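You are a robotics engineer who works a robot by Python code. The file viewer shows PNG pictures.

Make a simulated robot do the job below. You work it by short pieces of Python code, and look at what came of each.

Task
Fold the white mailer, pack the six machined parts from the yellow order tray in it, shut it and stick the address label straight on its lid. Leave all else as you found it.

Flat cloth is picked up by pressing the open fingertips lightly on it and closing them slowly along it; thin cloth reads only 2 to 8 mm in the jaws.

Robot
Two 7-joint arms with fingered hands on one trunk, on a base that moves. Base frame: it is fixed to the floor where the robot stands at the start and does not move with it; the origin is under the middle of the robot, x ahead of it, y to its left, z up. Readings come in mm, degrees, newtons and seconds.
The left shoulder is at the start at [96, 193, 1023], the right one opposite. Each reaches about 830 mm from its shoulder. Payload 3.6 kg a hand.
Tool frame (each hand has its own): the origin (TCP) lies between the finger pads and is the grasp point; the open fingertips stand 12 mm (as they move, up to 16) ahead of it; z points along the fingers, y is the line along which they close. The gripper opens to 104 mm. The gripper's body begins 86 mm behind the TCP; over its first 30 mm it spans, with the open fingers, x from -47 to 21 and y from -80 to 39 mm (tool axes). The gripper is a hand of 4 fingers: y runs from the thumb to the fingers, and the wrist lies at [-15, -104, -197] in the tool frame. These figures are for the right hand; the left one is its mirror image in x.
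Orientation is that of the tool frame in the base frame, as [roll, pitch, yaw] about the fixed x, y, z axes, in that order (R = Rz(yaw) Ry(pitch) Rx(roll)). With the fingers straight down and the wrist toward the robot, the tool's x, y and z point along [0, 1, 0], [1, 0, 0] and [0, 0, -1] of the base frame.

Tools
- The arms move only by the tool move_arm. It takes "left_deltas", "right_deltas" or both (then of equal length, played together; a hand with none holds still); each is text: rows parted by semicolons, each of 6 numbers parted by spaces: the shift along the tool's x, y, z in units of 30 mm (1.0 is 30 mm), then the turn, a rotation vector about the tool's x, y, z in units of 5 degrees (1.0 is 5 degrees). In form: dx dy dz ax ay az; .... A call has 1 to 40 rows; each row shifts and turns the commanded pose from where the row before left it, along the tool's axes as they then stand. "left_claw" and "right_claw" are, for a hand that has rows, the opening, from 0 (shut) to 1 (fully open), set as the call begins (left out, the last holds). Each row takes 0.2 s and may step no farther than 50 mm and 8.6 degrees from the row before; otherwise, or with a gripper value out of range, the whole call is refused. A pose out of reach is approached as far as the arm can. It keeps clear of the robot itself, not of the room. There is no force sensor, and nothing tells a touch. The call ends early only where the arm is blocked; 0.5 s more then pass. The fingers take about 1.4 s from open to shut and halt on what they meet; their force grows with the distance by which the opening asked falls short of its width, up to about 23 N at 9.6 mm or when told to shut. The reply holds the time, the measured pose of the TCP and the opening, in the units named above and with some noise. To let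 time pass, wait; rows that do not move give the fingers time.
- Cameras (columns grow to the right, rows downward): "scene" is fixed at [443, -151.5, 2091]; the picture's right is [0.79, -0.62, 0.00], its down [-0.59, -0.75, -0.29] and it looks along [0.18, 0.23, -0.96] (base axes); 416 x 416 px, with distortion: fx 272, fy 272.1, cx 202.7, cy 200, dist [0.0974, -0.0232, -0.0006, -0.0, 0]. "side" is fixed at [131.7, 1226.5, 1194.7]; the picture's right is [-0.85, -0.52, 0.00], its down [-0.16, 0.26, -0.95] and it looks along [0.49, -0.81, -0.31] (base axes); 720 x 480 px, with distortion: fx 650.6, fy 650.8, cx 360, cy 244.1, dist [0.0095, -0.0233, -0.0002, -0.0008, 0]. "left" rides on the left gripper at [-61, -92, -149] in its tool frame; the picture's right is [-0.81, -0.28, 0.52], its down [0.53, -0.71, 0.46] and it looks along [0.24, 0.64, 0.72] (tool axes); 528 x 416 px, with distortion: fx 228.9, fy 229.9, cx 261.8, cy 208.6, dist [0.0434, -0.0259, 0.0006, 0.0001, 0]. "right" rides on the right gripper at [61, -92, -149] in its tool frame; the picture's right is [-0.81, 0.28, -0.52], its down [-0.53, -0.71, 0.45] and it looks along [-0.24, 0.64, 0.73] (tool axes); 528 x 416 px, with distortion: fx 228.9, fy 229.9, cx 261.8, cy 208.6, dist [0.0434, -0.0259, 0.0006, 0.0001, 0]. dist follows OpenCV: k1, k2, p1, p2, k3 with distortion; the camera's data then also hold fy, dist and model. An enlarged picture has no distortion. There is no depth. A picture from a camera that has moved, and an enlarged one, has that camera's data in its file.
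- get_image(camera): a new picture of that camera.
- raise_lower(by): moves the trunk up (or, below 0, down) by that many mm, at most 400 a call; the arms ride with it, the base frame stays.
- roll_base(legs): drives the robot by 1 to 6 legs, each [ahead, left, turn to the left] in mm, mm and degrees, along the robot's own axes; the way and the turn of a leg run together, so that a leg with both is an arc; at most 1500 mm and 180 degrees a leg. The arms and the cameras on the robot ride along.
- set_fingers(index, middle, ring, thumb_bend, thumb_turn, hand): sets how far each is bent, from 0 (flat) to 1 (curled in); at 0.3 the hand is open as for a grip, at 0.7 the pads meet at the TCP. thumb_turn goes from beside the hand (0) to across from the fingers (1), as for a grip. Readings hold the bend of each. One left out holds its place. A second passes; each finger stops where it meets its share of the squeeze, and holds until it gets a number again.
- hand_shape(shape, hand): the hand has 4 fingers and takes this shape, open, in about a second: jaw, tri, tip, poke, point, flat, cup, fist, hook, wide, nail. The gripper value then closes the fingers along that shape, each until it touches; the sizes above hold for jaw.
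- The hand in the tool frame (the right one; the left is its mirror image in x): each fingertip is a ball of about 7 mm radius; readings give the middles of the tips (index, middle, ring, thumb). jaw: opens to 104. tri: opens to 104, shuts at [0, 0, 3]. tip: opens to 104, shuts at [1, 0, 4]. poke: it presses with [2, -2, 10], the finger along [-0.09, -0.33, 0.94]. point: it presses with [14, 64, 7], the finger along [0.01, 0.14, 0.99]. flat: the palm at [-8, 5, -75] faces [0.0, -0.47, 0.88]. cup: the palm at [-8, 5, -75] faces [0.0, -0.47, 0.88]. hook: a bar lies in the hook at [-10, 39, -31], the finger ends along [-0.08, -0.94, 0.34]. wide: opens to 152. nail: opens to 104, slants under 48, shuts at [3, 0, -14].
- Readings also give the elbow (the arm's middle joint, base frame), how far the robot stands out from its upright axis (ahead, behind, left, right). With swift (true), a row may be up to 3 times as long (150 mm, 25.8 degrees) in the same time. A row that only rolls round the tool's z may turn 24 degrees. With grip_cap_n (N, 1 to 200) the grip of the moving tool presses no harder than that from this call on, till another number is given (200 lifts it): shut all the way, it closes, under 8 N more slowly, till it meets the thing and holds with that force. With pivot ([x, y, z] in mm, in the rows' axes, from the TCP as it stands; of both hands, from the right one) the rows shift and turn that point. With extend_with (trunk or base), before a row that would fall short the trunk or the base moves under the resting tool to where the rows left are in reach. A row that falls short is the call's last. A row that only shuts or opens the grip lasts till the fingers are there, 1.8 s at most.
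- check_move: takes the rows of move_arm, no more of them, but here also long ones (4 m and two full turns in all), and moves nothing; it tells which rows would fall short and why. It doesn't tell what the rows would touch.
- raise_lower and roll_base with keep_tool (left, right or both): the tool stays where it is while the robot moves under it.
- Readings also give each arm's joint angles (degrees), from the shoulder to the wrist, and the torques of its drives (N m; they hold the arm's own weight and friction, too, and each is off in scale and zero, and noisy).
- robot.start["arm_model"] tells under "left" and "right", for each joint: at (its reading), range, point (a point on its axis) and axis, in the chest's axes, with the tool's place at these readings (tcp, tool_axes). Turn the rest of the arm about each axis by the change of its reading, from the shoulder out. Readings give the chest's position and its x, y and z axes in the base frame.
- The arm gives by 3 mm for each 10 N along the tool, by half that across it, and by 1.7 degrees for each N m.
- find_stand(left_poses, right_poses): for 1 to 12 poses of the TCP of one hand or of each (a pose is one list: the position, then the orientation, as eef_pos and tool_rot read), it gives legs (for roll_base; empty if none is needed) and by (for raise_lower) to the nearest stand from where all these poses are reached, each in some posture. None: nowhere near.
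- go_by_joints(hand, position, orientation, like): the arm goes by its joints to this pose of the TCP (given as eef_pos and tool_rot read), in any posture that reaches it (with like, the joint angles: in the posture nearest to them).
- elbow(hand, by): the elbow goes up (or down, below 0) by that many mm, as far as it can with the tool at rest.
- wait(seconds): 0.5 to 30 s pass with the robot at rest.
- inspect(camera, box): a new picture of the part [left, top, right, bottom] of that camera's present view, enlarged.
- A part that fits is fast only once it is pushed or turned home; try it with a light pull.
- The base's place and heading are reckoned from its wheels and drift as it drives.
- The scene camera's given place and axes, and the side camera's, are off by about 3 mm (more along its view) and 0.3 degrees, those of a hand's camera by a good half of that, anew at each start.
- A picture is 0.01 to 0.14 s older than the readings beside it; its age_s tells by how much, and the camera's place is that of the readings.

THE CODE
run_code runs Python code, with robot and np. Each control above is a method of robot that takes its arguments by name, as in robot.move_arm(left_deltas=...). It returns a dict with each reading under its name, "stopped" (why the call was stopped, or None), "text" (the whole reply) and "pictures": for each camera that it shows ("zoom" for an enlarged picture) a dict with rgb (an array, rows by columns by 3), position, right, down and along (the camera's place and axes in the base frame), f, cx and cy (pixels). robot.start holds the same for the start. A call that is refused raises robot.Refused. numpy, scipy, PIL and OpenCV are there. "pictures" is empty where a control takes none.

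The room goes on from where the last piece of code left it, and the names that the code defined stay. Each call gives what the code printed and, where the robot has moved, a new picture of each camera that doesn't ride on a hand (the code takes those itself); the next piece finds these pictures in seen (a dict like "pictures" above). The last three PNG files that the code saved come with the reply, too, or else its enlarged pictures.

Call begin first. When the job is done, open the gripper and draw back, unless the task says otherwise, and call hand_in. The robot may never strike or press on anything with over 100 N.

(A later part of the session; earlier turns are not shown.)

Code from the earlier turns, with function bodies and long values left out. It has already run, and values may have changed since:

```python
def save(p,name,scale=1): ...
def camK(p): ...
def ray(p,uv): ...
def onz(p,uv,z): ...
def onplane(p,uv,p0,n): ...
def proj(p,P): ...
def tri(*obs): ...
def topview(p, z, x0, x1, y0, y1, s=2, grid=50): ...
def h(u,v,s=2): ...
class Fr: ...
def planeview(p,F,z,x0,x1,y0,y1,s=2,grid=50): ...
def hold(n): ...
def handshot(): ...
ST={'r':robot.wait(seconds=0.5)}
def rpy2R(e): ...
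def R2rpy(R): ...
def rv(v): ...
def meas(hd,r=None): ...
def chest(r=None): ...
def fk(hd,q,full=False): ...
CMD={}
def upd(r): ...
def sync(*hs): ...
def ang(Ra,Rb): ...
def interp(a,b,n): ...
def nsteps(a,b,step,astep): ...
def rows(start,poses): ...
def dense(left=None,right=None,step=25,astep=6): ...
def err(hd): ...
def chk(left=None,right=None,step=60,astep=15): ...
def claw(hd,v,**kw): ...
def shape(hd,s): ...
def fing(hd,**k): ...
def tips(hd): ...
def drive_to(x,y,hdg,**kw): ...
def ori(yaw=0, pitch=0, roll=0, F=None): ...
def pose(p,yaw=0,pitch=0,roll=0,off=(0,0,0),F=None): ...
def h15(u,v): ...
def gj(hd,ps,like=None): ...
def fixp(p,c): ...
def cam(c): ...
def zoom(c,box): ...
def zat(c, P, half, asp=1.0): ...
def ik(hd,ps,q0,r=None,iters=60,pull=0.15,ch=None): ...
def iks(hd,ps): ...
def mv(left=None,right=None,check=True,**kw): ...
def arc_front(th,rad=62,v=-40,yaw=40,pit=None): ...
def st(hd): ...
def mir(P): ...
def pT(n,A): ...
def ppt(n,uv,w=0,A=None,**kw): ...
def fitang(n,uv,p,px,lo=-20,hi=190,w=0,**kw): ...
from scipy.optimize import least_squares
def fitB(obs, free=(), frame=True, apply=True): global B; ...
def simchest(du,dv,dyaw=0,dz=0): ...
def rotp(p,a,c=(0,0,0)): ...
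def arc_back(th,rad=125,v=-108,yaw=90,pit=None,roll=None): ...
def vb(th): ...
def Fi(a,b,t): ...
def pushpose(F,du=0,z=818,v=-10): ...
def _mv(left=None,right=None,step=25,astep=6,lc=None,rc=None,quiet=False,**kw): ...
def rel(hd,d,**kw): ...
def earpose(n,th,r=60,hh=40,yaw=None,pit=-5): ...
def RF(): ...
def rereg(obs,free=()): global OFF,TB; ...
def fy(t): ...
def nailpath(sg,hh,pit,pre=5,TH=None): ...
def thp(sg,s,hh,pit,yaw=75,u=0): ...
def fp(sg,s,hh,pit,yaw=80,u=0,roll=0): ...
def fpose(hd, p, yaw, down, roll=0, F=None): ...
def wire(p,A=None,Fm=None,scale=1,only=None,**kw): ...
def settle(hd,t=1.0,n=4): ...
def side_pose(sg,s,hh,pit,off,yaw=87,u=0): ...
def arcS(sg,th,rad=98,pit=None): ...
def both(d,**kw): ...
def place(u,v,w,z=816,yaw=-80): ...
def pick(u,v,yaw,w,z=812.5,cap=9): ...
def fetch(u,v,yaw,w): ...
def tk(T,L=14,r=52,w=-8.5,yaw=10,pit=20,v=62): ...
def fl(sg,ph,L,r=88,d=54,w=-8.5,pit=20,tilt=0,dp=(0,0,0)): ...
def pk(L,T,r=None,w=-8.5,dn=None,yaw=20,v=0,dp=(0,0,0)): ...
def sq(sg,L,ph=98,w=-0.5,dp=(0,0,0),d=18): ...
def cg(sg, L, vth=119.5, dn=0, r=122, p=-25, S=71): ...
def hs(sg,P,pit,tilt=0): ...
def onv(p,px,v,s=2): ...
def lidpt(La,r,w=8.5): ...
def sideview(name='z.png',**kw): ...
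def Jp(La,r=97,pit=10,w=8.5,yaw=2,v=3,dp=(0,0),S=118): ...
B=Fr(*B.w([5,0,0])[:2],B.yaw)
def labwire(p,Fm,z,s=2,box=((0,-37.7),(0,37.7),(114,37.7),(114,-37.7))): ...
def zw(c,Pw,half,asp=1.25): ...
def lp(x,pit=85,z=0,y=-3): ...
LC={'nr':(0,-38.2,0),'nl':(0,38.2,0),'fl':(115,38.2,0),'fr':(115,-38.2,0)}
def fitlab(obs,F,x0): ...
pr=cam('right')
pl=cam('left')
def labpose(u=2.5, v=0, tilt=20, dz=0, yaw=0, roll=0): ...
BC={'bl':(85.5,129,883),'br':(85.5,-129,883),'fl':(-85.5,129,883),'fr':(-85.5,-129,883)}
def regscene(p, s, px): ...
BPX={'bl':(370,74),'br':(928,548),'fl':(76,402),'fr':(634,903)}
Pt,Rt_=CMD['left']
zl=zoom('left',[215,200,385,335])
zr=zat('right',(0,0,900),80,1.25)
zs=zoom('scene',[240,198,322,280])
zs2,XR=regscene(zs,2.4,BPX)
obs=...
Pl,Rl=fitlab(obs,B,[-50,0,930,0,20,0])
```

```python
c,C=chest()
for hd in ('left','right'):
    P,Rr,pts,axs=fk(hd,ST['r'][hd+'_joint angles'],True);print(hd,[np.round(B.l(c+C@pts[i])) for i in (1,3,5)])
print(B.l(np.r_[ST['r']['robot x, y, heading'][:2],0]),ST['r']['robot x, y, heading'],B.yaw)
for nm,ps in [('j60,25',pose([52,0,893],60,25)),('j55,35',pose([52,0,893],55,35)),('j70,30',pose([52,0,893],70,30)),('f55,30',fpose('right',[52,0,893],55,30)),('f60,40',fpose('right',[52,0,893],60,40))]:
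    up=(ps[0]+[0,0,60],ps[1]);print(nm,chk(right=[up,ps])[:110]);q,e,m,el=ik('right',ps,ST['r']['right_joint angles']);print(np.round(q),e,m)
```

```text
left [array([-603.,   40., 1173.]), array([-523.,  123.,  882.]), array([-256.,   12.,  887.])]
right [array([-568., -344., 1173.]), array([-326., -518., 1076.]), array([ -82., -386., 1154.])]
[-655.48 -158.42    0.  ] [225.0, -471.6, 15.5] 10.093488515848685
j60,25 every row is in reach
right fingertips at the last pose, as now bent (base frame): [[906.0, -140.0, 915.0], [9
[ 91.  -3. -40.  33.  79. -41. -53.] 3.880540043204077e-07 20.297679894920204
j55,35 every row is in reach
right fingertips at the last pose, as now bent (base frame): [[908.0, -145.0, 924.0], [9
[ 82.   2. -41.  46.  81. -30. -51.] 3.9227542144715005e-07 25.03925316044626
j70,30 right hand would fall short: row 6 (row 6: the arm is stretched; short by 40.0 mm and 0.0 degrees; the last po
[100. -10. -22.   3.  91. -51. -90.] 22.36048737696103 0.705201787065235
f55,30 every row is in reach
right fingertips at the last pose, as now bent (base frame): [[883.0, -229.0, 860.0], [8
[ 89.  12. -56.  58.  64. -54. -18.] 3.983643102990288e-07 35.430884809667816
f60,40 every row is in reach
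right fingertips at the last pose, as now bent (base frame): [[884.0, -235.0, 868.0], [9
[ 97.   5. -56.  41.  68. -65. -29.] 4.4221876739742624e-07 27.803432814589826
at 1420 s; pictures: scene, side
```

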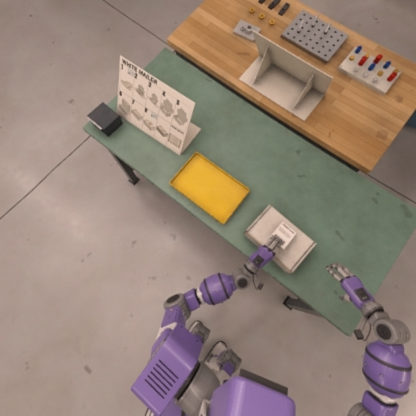

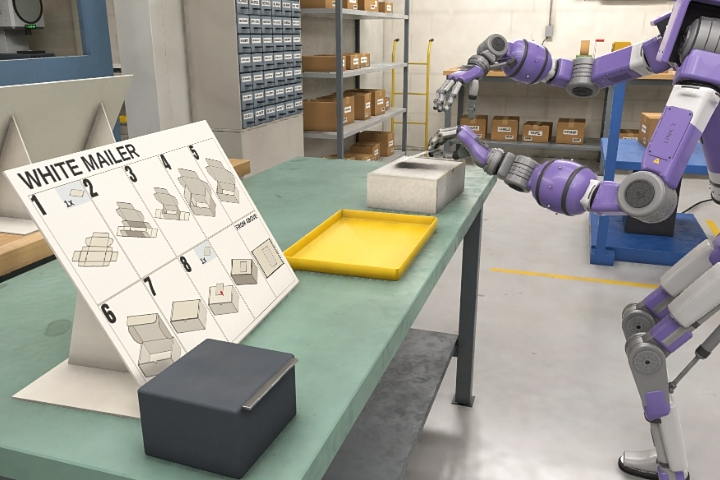

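```python
shape('right','poke');settle('right')
PKR=np.array(ST['r']['right_fingertips'][0]);print(PKR)
def pr_(u,v,z,yaw=55,pit=28): return pose([u,v,z],yaw,pit,off=PKR)
print(chk(right=[pr_(52,-80,960),pr_(52,0,930),pr_(52,0,890)]))
mv(right=[pr_(52,-80,960),pr_(52,0,925)],step=15)
Pt,Rt_=CMD['left'];LABT=(Rt_.T@(Pl-Pt),Rt_.T@Rl)
mv(left=[labpose(dz=6,tilt=21.5,yaw=0.5,v=0.5)],step=2,astep=1)
zl=zoom('left',[215,200,385,335]);save(zl,'l.png',2)
zr=cam('right');save(zr,'r.png',2)
zs=zoom('scene',[240,198,322,280]);save(zs,'s.png',2.4)
print(np.round(B.l(tips('right')),1))
```

```text
right [0.71, 0.93, 0.95, 1.0, 1.0] [[2.6, 0.8, 2.7], [-9.7, -4.4, -47.4], [-25.1, -6.8, -55.0], [6.1, -4.2, -40.6]]
[2.6 0.8 2.7]
every row is in reach
right fingertips at the last pose, as now bent (base frame): [[894.0, -192.0, 891.0], [892.0, -222.0, 932.0], [904.0, -234.0, 938.0], [880.0, -212.0, 928.0]]
right at [ 53.77  -2.81 928.5 ] err [0.77 0.3  1.49] 0.2 w 0.0 q [ 91   6 -55  49  78 -33 -32]
left at [-36.66  -1.84 929.5 ] err [-0.67 -0.16  0.4 ] 0.2 w 0.2 q [  39   16  -30   94 -102  -29  117]
[[ 52.9   0.4 926.4]
 [ 46.7 -29.8 968.1]
 [ 56.  -43.3 973.7]
 [ 35.7 -17.9 962.2]]
at 1430 s; pictures: scene, side, l.png, r.png, s.png
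```

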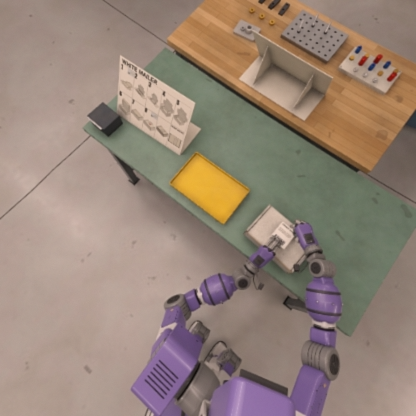

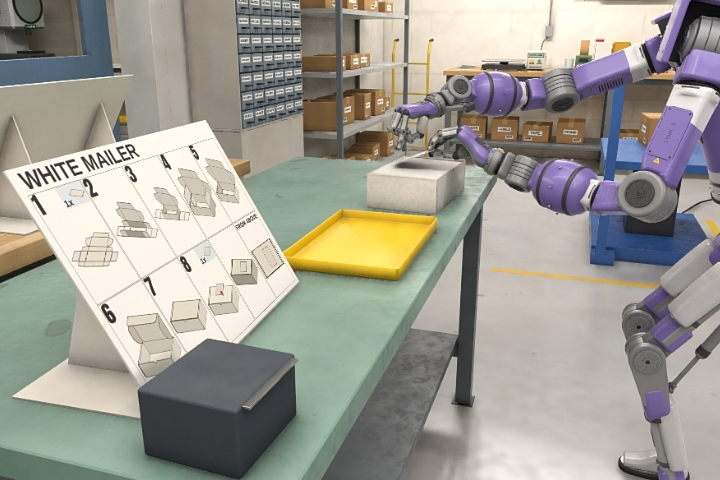

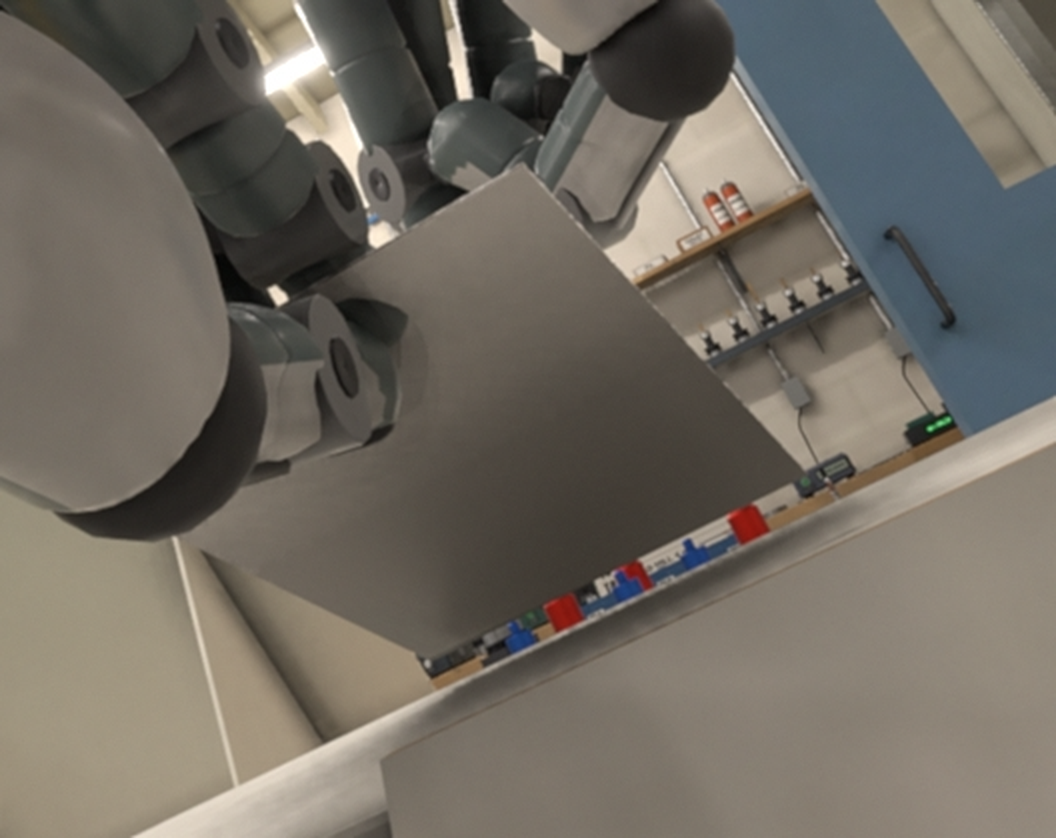

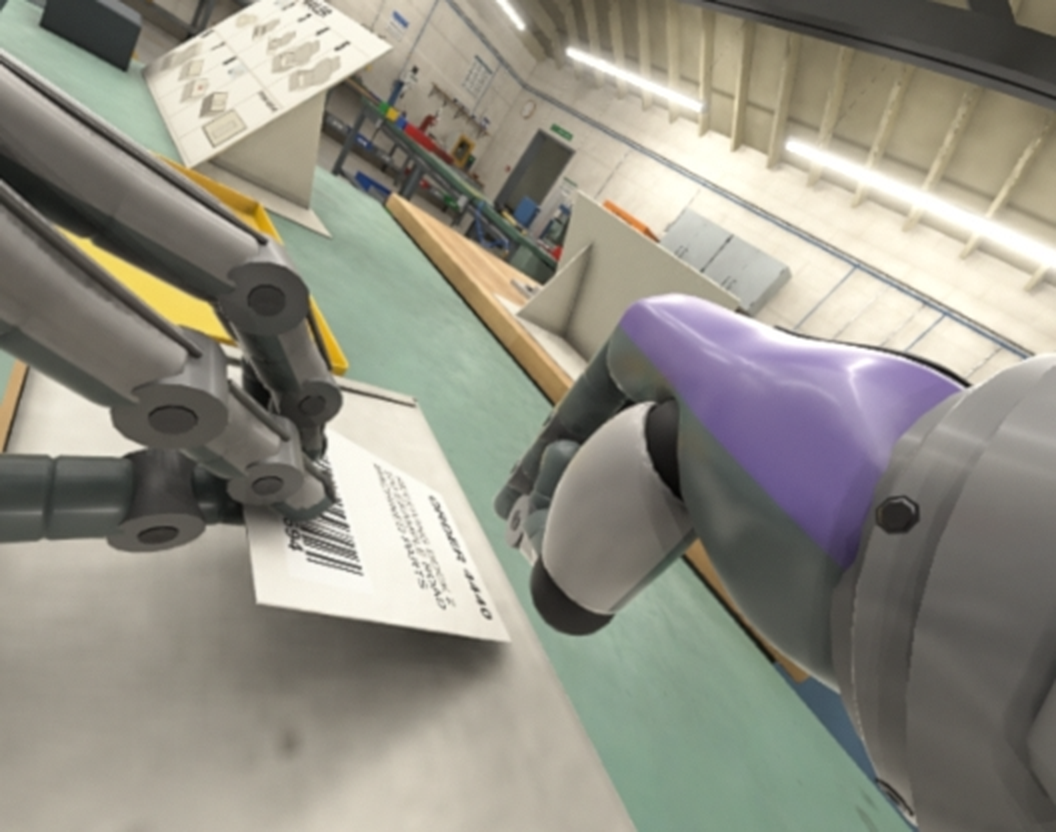

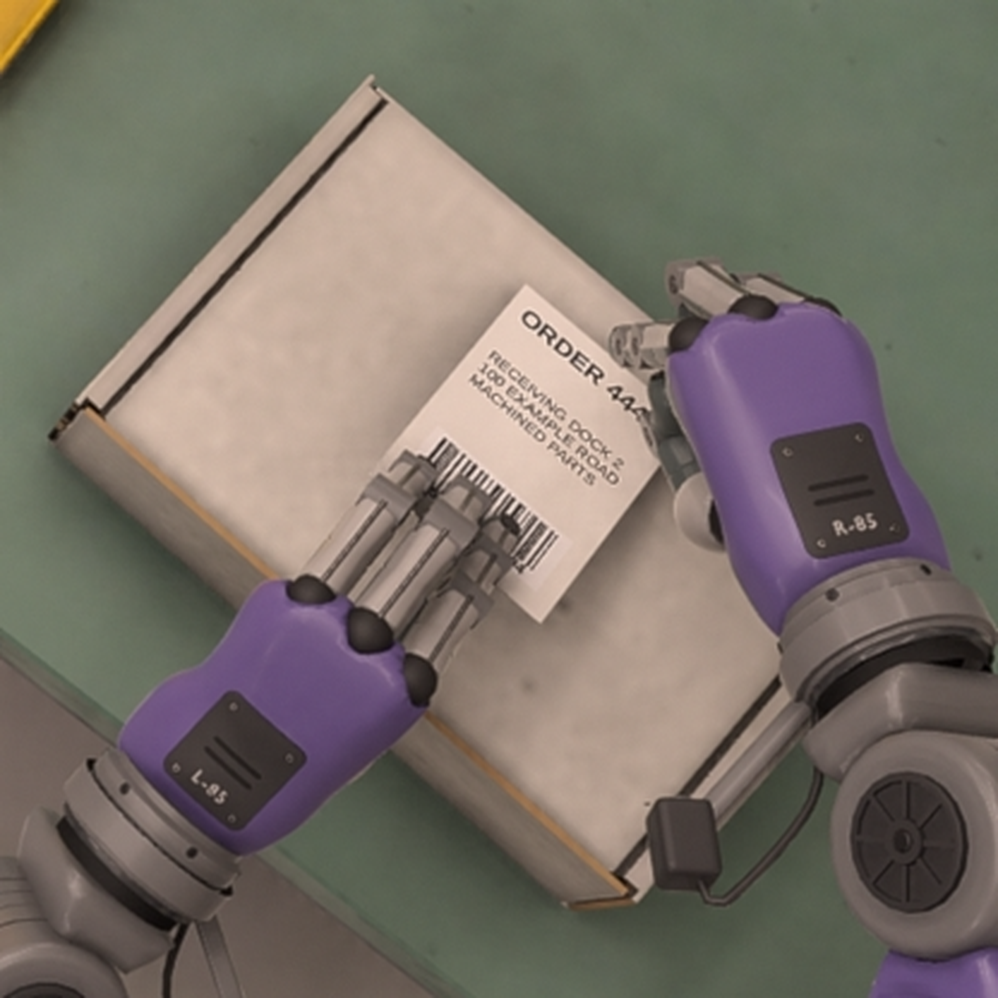

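```python
zs2,XR=regscene(zs,2.4,BPX)
obs=[(zl,2,'nr',(522,163)),(zl,2,'fr',(803,474)),(zl,2,'fl',(428,659)),(zr,2,'nr',(257,602)),(zr,2,'fr',(510,642)),(zs2,2.4,'fl',(527,284)),(zs2,2.4,'nr',(541,622))]
Pl,Rl=fitlab(obs,B,[-50,0,930,0,20,0]);print([np.round(B.l(Pl+Rl@np.array(LC[k])),1) for k in LC])
rel('left',[0,0,-8],step=1.5)
mv(right=[pr_(50,0,903)],step=6)
zr=cam('right');save(zr,'r0.png',2)
mv(right=[pr_(50,0,892)],step=2)
print(np.round(B.l(tips('right')),1));st('right')
zr=cam('right');save(zr,'r.png',2)
zl=zoom('left',[215,200,385,335]);save(zl,'l.png',2)
```

```text
scene reg [ 9.03 15.12  1.63] [ 0.2  1.1  0.1 -0.8  0.  -0.  -0.3 -0.3]
near-edge mid [-47.6  -0.3 933.5] roll 0.8 droop 21.8 yaw 0.3 res [1.  1.7 0.5 1.  1.9 1.6 1.7]
[array([-47.6, -38.5, 933. ]), array([-47.7,  37.9, 934. ]), array([ 59.1,  38.5, 891.2]), array([ 59.1, -37.9, 890.2])]
left at [-36.81  -3.24 921.  ] err [-0.82 -1.56 -0.1 ] 0.1 w 0.2 q [  40   16  -31   92 -104  -31  120]
right at [ 51.45  -2.7  905.3 ] err [0.45 0.41 0.29] 0.2 w 0.0 q [ 89   5 -54  46  79 -32 -36]
right at [ 51.85  -2.16 895.8 ] err [0.85 0.95 1.79] 0.2 w 0.0 q [ 89   4 -53  45  80 -31 -38]
[[ 50.9   1.  893.8]
 [ 44.6 -29.2 935.5]
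 [ 53.9 -42.7 941.1]
 [ 33.7 -17.3 929.6]]
right tips [[51, 1, 894], [45, -29, 936], [54, -43, 941], [34, -17, 930]] bend [0.71, 0.93, 0.95, 1.0, 1.0] tq [4.51, 0.3, 0.65, 0.0] err [0.85 0.95 1.79]
at 1435 s; pictures: scene, side, r0.png, r.png, l.png
```

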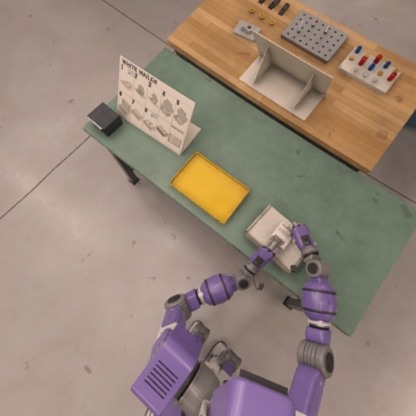

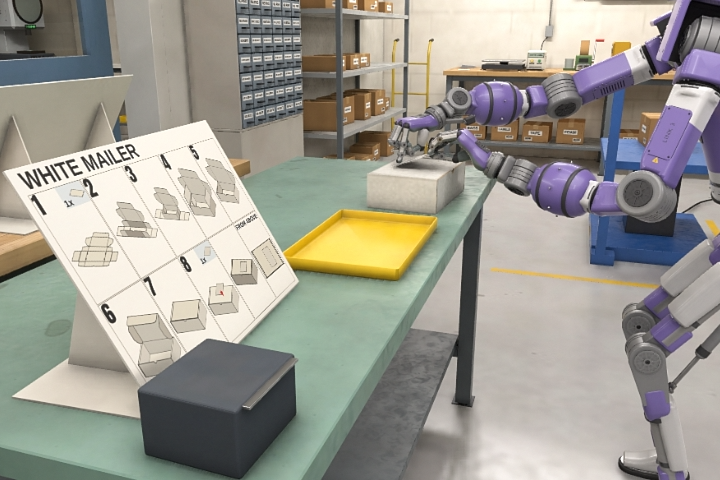

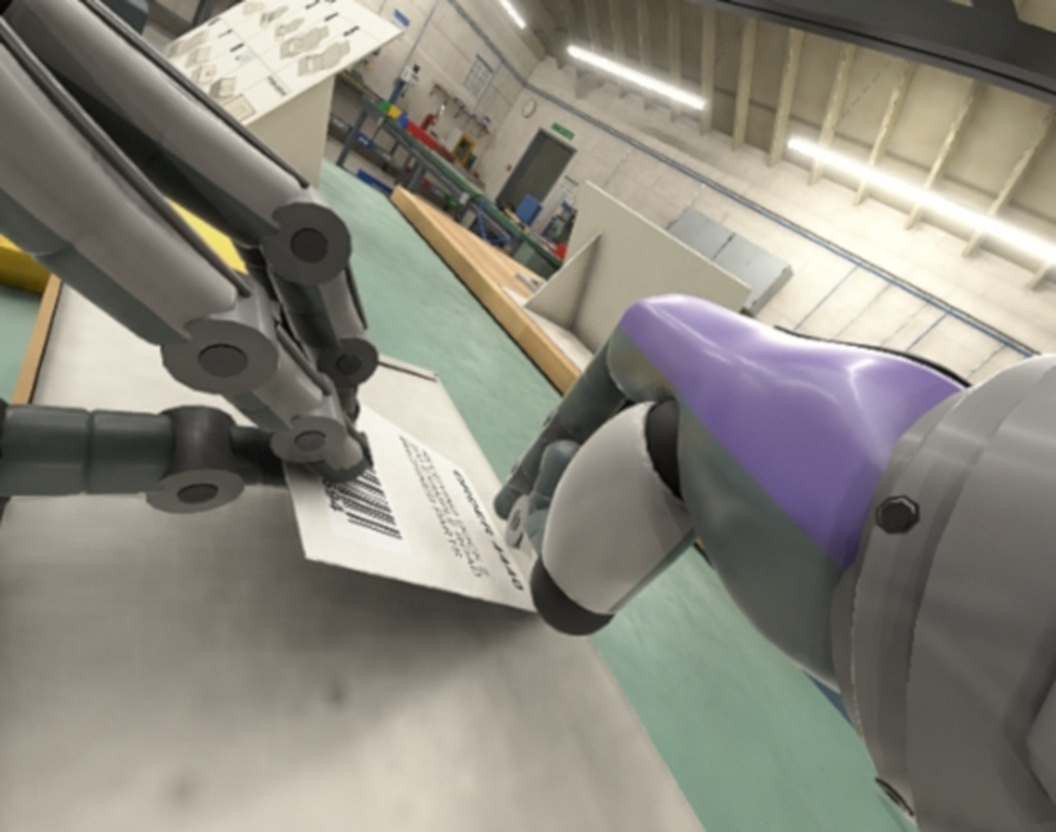

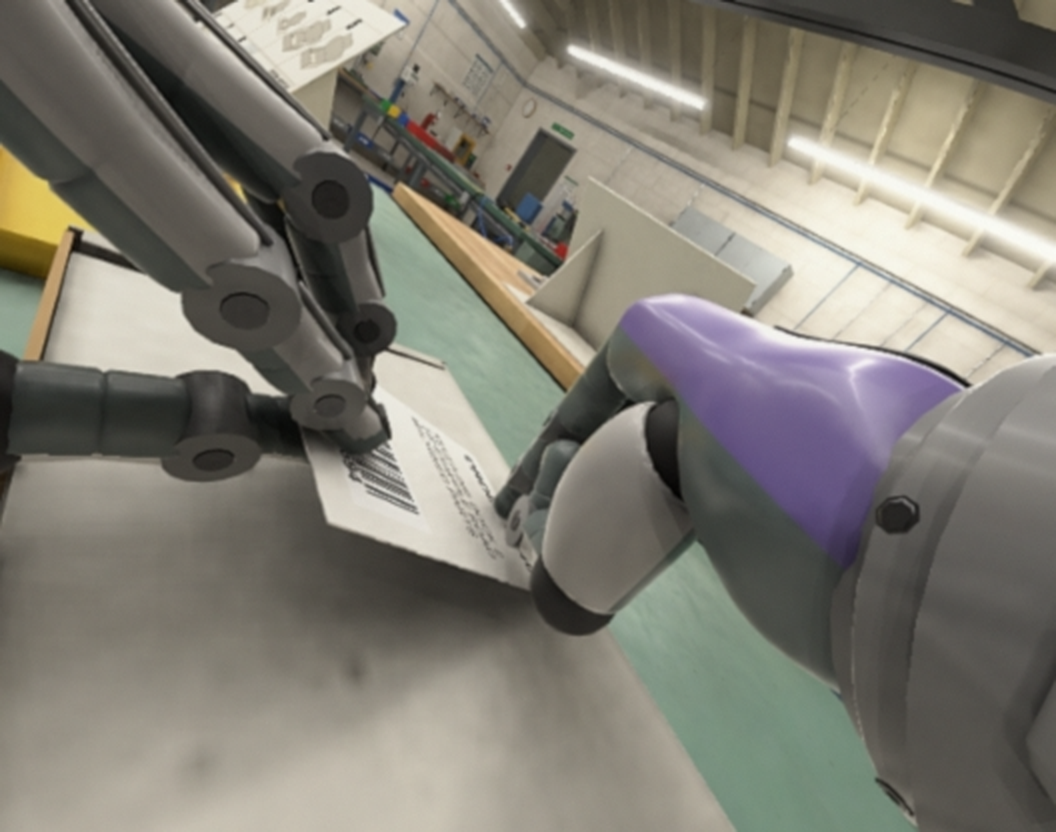

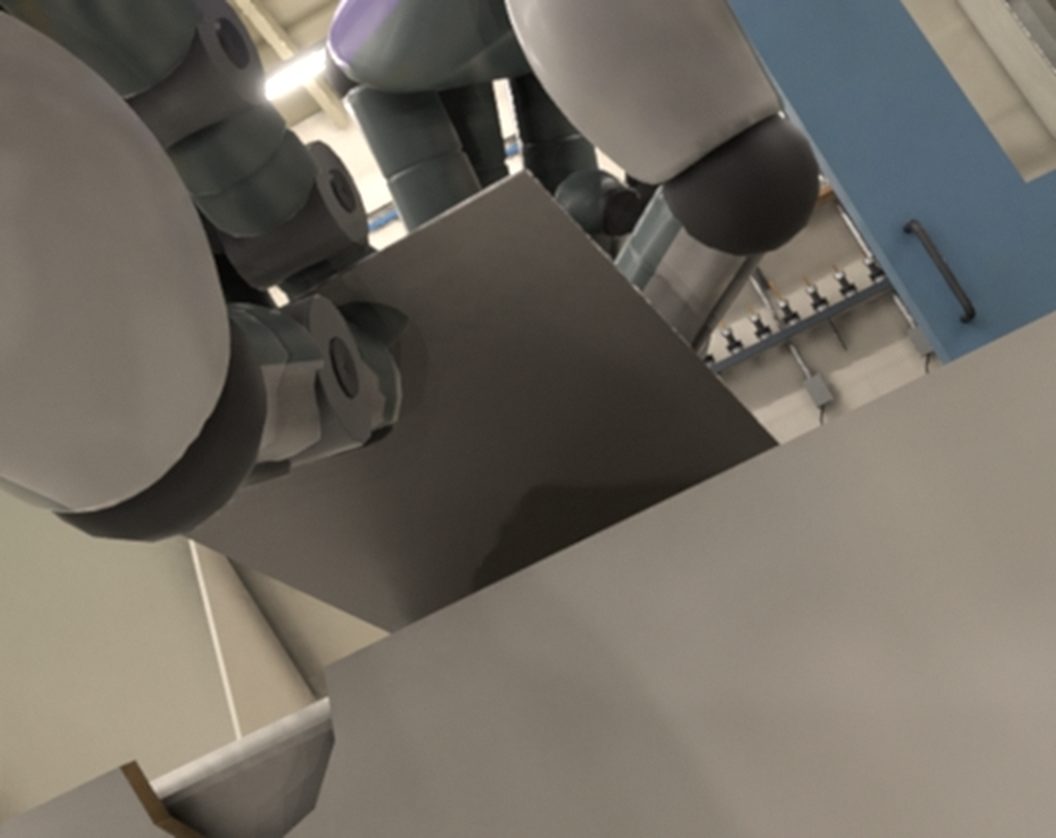

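```python
mv(right=[pr_(50,0,888.5)],step=1.5);st('right')
claw('left',0.12);upd(robot.wait(seconds=0.6))
print(np.round(B.l(tips('left')),1))
zr=cam('right');save(zr,'r0.png',2)
rel('left',[-30,0,0],step=3)
print(np.round(B.l(tips('left')),1));st('right')
zr=cam('right');save(zr,'r.png',2)
zs=zoom('scene',[240,198,322,280]);save(zs,'s.png',2.4)
```

```text
right at [ 51.53  -2.82 895.4 ] err [0.53 0.29 4.89] 0.3 w 0.0 q [ 88   4 -53  44  81 -31 -39]
right tips [[51, 0, 893], [44, -30, 935], [54, -43, 941], [33, -18, 929]] bend [0.71, 0.93, 0.95, 1.0, 1.0] tq [3.41, -0.04, 0.13, -0.03] err [0.53 0.29 4.89]
left width 16.3 [0.65, 0.65, 0.65, 0.62, 1.0]
[[-29.2  -9.  933. ]
 [-29.9   8.6 931.6]
 [-33.9  23.7 933.2]
 [-37.8  -3.6 905.2]]
left at [-68.35  -3.52 922.4 ] err [-2.36 -1.84  1.3 ] 0.2 w 12.1 q [  34   18  -30   99 -102  -31  117]
[[-60.4  -9.1 934.3]
 [-61.2   8.4 932.9]
 [-65.1  23.6 934.5]
 [-68.3  -4.  908. ]]
right tips [[53, 2, 891], [45, -30, 932], [55, -43, 938], [34, -18, 926]] bend [0.7, 0.93, 0.95, 1.0, 1.0] tq [4.83, 0.23, 0.81, 0.04] err [1.55 0.31 2.09]
at 1440 s; pictures: scene, side, r0.png, r.png, s.png
```

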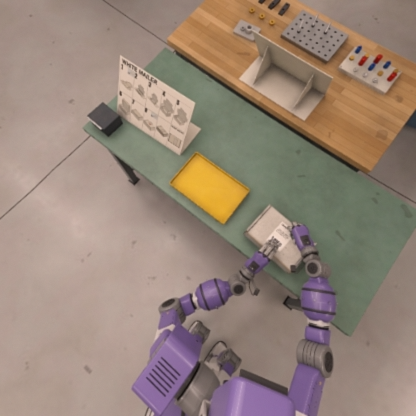

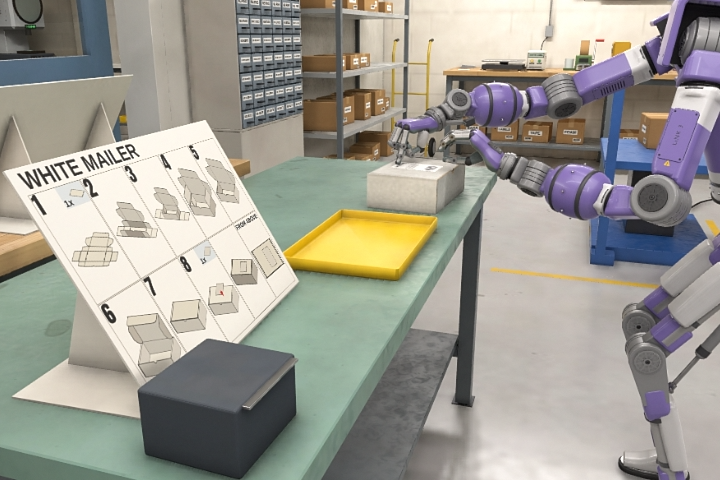

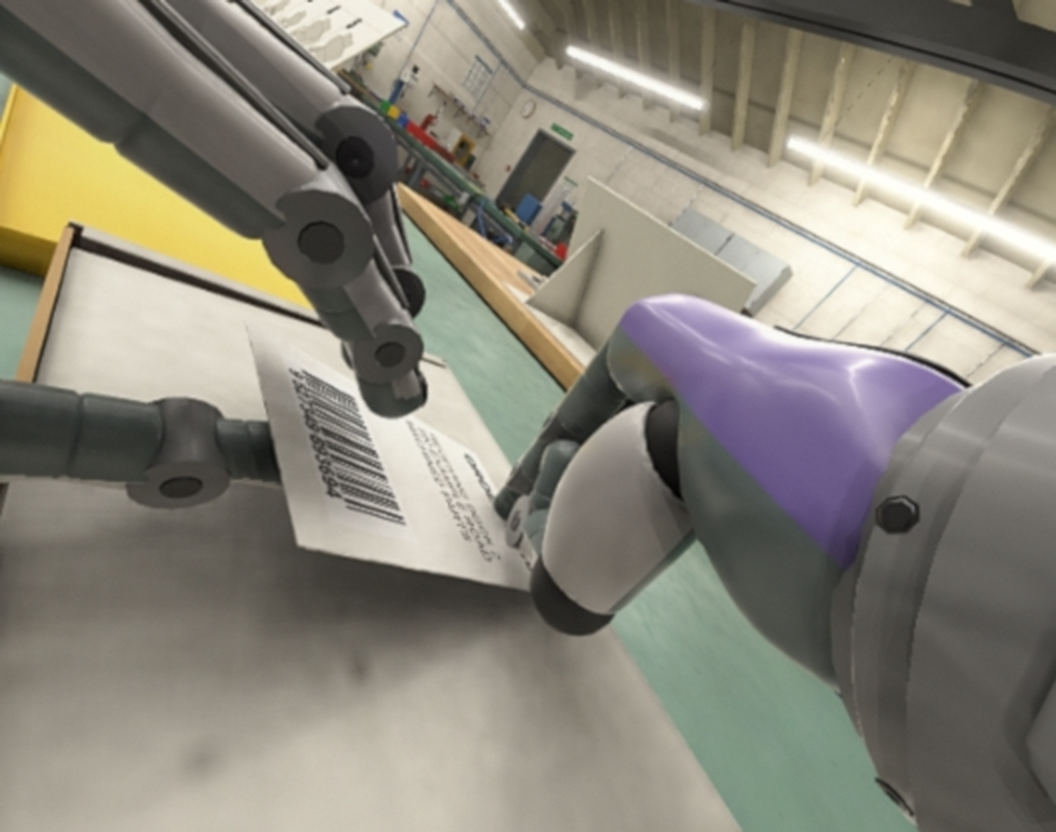

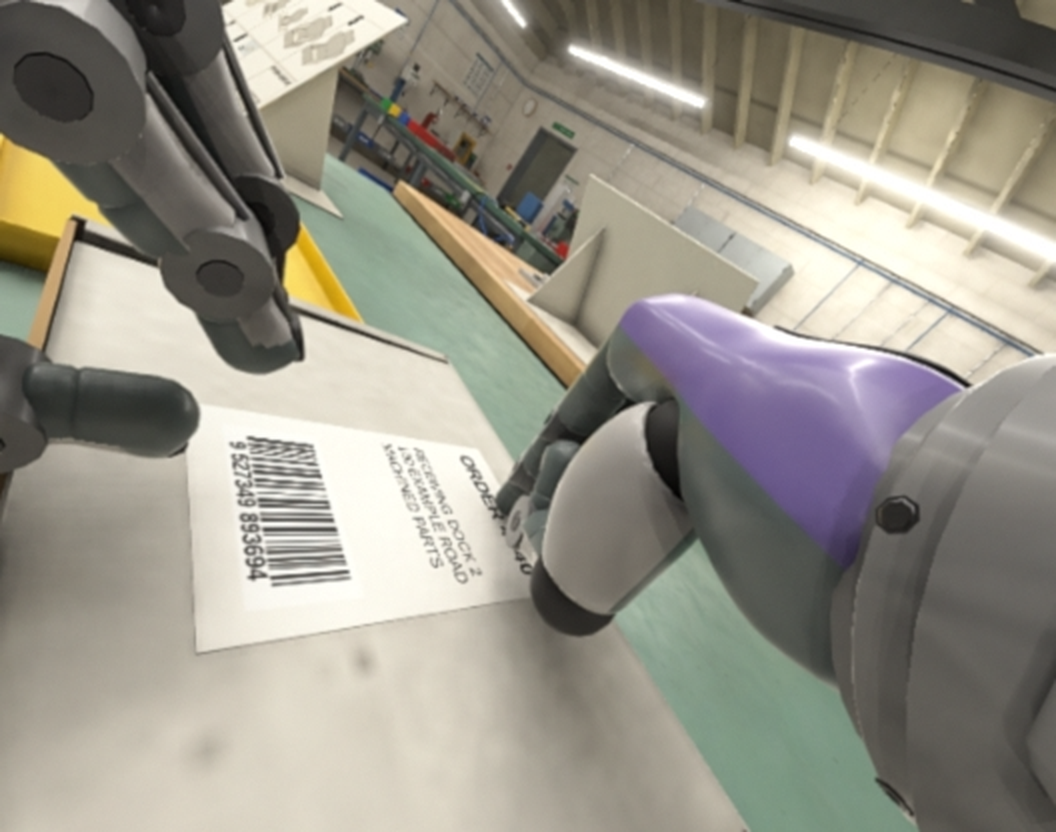

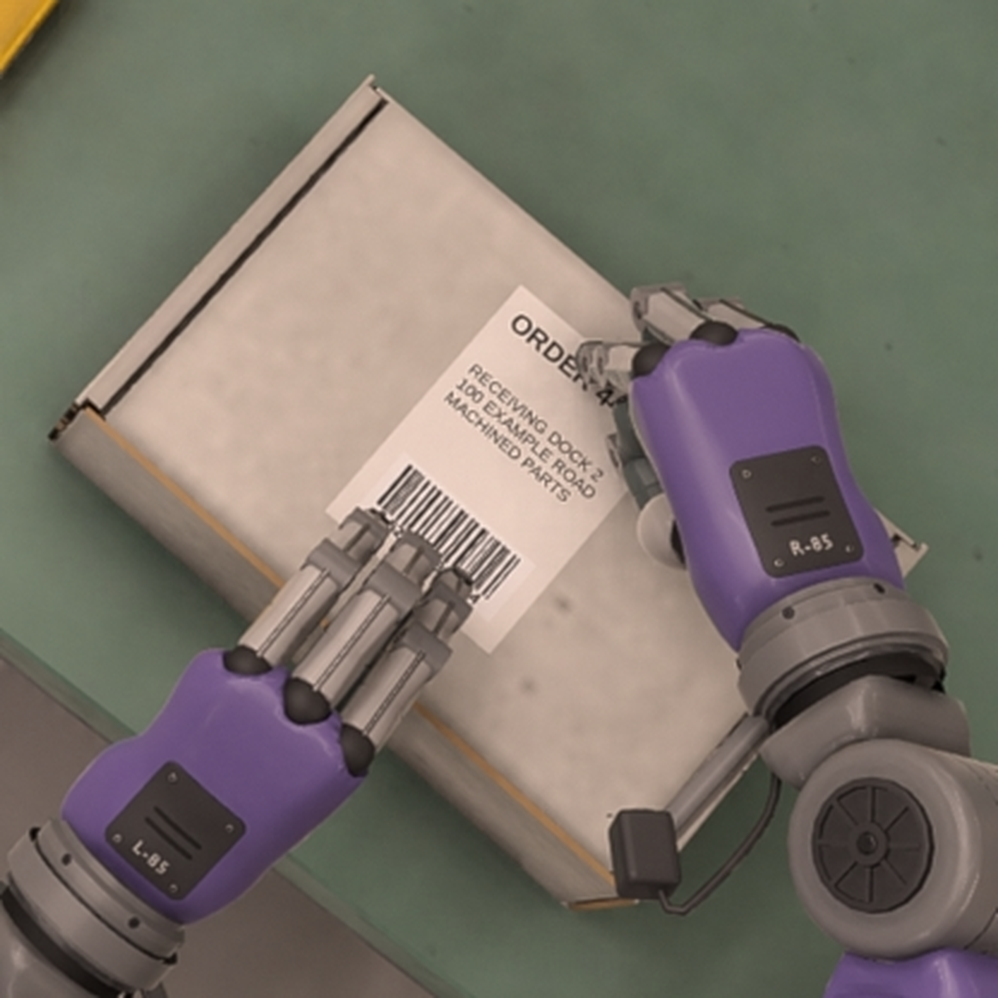

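```python
print(st('left')); print(st('right'))
```

```text
left tips [[-60, -9, 934], [-61, 8, 933], [-65, 24, 934], [-68, -4, 908]] bend [0.65, 0.65, 0.65, 0.66, 1.0] tq [6.16, -0.43, -0.53, -0.02] err [-2.36 -1.84  1.3 ]
None
right tips [[53, 2, 891], [45, -30, 932], [55, -43, 938], [34, -18, 926]] bend [0.7, 0.93, 0.95, 1.0, 1.0] tq [4.83, 0.23, 0.81, 0.04] err [1.55 0.31 2.09]
None
at 1440 s; pictures: none, as the robot has not moved
```

```python
rel('left',[-30,0,15],step=10)
rel('left',[-70,30,50])
settle()
zs=zoom('scene',[240,198,322,280]);save(zs,'a.png',2.4)
pl=cam('left');save(pl,'b.png',2)
pr=cam('right');save(pr,'c.png',2)
print(BPX,BC)
```

```text
left at [-98.3   -2.86 935.9 ] err [-2.3  -1.18 -0.2 ] 0.2 w 12.1 q [ 29  18 -28 107 -98 -29 110]
left at [-168.95   28.2   984.9 ] err [-2.95 -0.11 -1.2 ] 0.2 w 12.1 q [ 16  23 -19 128 -83 -25  94]
Traceback (most recent call last):
  File "code183", line 3, in <module>
    settle()
    ~~~~~~^^
TypeError: settle() missing 1 required positional argument: 'hd'
at 1443 s; pictures: scene, side
```

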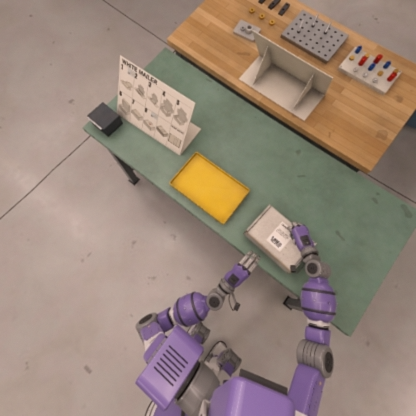

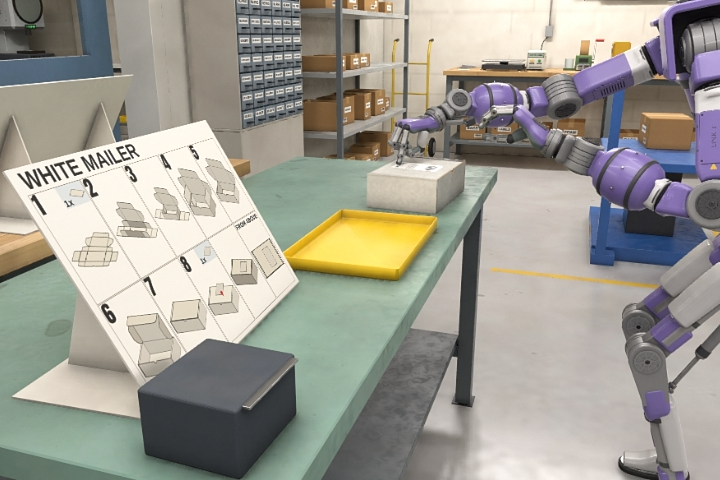

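```python
zs=zoom('scene',[240,198,322,280]);save(zs,'a.png',2.4)
zc=zoom('side',[180,210,300,330]);save(zc,'b.png',1.5)
pr=cam('right');save(pr,'c.png',2)
print(BPX,BC)
```

```text
{'bl': (370, 74), 'br': (928, 548), 'fl': (76, 402), 'fr': (634, 903)} {'bl': (85.5, 129, 883), 'br': (85.5, -129, 883), 'fl': (-85.5, 129, 883), 'fr': (-85.5, -129, 883)}
at 1443 s; pictures: a.png, b.png, c.png
```

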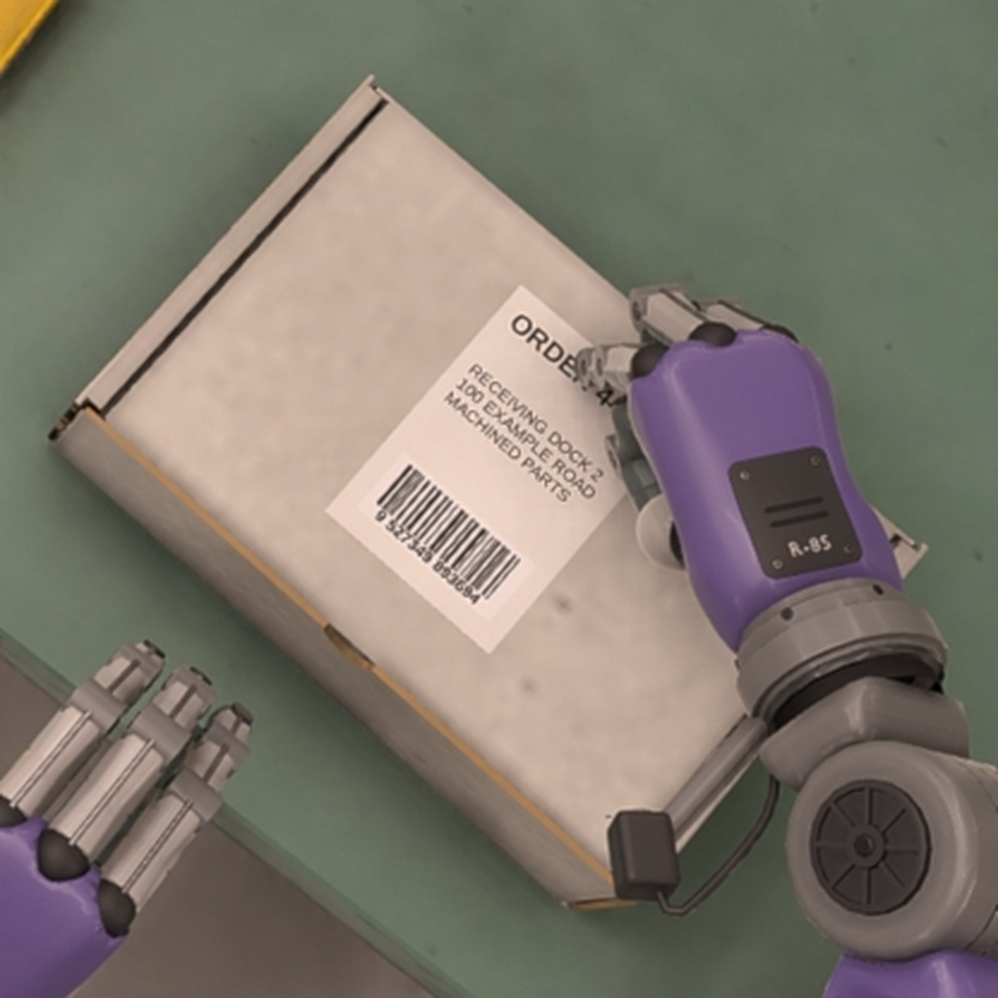

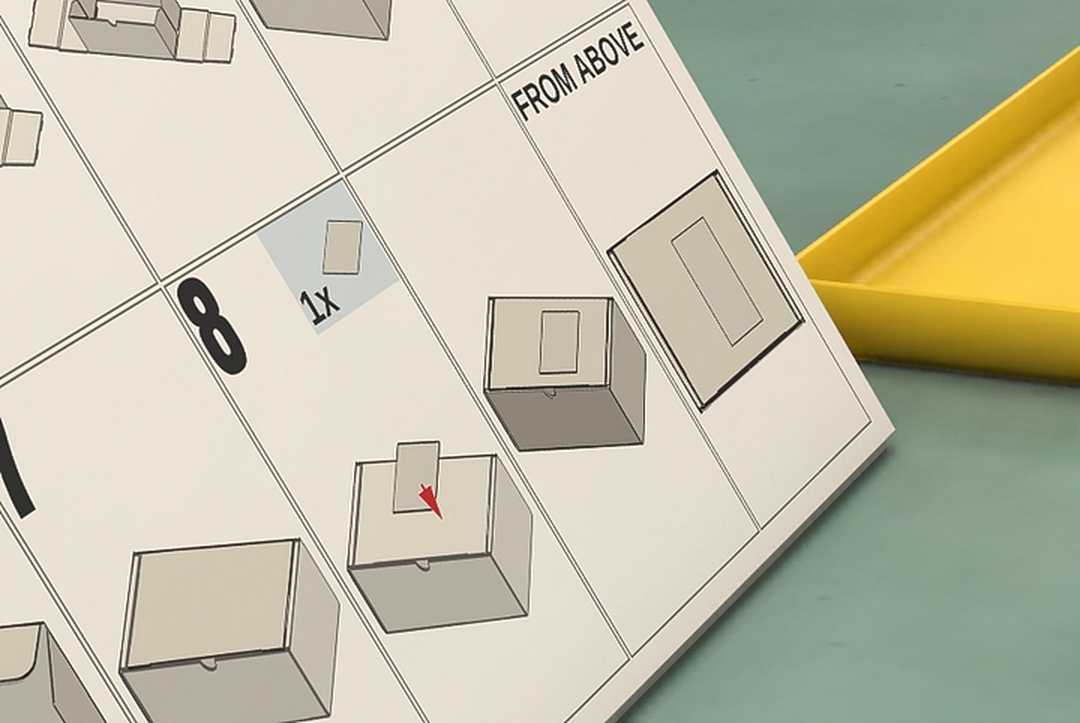

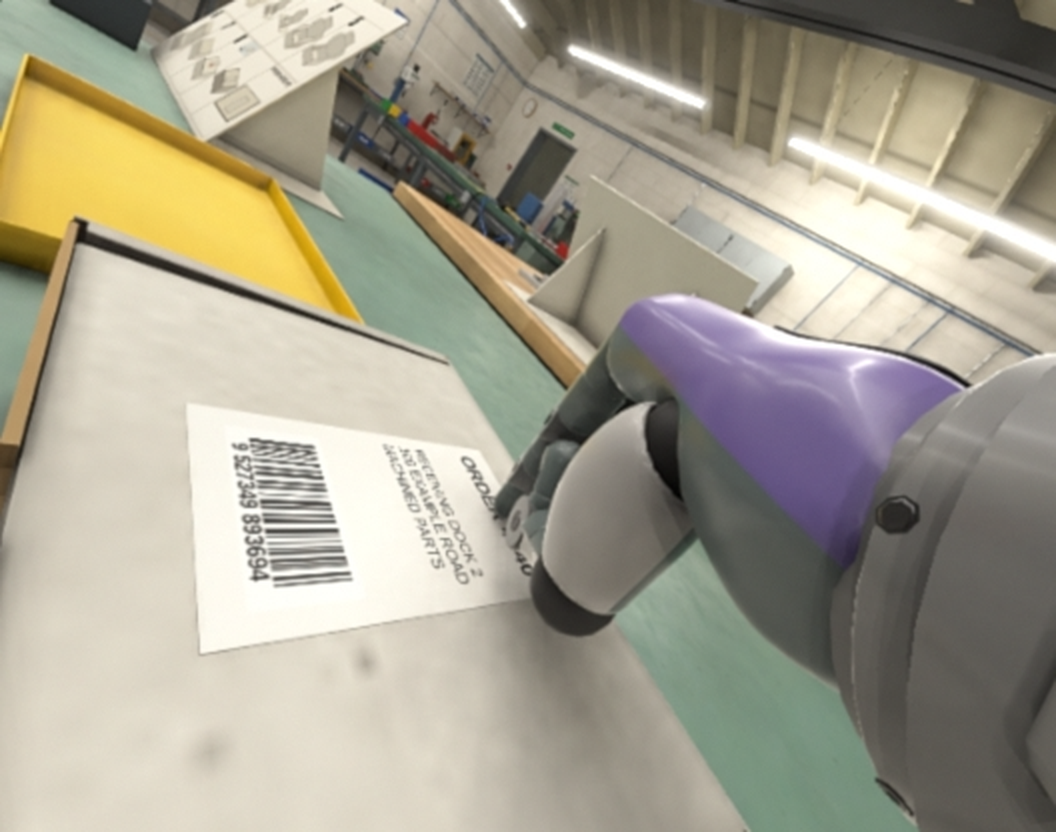

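```python
q,x=regscene(zs,2.4,BPX)
L={'fl':(521,285),'nr':(491,655),'nl':(326,509)}
W={k:B.l(onz(q,h(*L[k],2.4),883)) for k in L}
print(W)
d=W['fl']-W['nl'];print('long edge',np.degrees(np.arctan2(d[1],d[0])),np.linalg.norm(d))
d=W['nl']-W['nr'];print('short edge',np.degrees(np.arctan2(-d[0],d[1])),np.linalg.norm(d))
print('centre',(W['fl']+W['nr'])/2)
L2={'nl':(187,404),'nr':(201,654),'fl':(480,451)}
W2={k:B.l(onz(pr,h(*L2[k],2),883)) for k in L2};print(W2)
d=W2['fl']-W2['nl'];print('long edge',np.degrees(np.arctan2(d[1],d[0])),np.linalg.norm(d))
d=W2['nl']-W2['nr'];print('short edge',np.degrees(np.arctan2(-d[0],d[1])),np.linalg.norm(d))
```

```text
scene reg [ 9.03 15.12  1.63] [ 0.2  1.1  0.1 -0.8  0.  -0.  -0.3 -0.3]
{'fl': array([ 60.9 ,  37.87, 883.  ]), 'nr': array([-52.89, -38.95, 883.  ]), 'nl': array([-52.95,  37.4 , 883.  ])}
long edge 0.23635215816451496 113.84833701315377
short edge 0.04751419714409719 76.34978552783039
centre [  4.01  -0.54 883.  ]
{'nl': array([-54.4 ,  35.16, 883.  ]), 'nr': array([-53.72, -38.88, 883.  ]), 'fl': array([ 61.71,  40.36, 883.  ])}
long edge 2.5641214508942425 116.22187185739973
short edge 0.5237218607101489 74.0507926544677
at 1443 s; pictures: none, as the robot has not moved
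```

```python
def surf(u): return 883+ (u)*0.022
def press(u,v,depth=6,hold=0.6,up=16):
    z=surf(u)+7
    mv(right=pr_(u,v,z+up),step=15)
    mv(right=pr_(u,v,z+1),step=8)
    mv(right=pr_(u,v,z-depth),step=3)
    r=robot.wait(seconds=hold);upd(r)
    st('right')
    mv(right=pr_(u,v,z+up),step=8)
mv(right=pr_(50,0,884.5),step=2)
r=robot.wait(seconds=1.0);upd(r);st('right')
mv(right=pr_(50,0,907),step=6)
p1=cam('right');save(p1,'a.png',2)
press(4,0)
p1=cam('right');save(p1,'b.png',2)
zs=zoom('scene',[240,198,322,280]);save(zs,'c.png',2.4)
```

```text
right at [ 52.17  -3.23 891.3 ] err [ 1.17 -0.12  4.79] 0.5 w 0.0 q [ 88   4 -52  44  81 -31 -40]
right tips [[52, -1, 888], [45, -30, 931], [54, -44, 936], [35, -18, 926]] bend [0.71, 0.93, 0.95, 1.0, 1.0] tq [3.03, -0.18, 0.06, -0.05] err [ 1.19 -0.03  4.49]
right at [ 50.45  -2.62 908.9 ] err [-0.55  0.49 -0.11] 0.1 w 0.0 q [ 90   5 -53  48  78 -32 -34]
right at [  3.76  -1.83 908.9 ] err [-1.23  1.28  0.8 ] 0.5 w 0.0 q [ 85  13 -58  68  62 -32 -12]
right at [  5.5   -3.46 895.5 ] err [ 0.51 -0.35  2.4 ] 0.3 w 0.0 q [ 84  12 -59  66  64 -30 -14]
right at [  4.19  -2.31 890.4 ] err [-0.81  0.8   4.3 ] 0.4 w 0.0 q [ 83  12 -59  65  64 -30 -15]
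right tips [[4, 0, 887], [-3, -30, 930], [6, -43, 936], [-13, -17, 925]] bend [0.71, 0.93, 0.95, 1.0, 1.0] tq [3.37, -0.09, 0.3, 0.01] err [-0.83  0.7   4.3 ]
right at [  5.72  -4.51 909.  ] err [ 0.73 -1.41  0.9 ] 0.2 w 0.0 q [ 85  13 -58  68  62 -32 -12]
at 1450 s; pictures: scene, side, a.png, b.png, c.png
```

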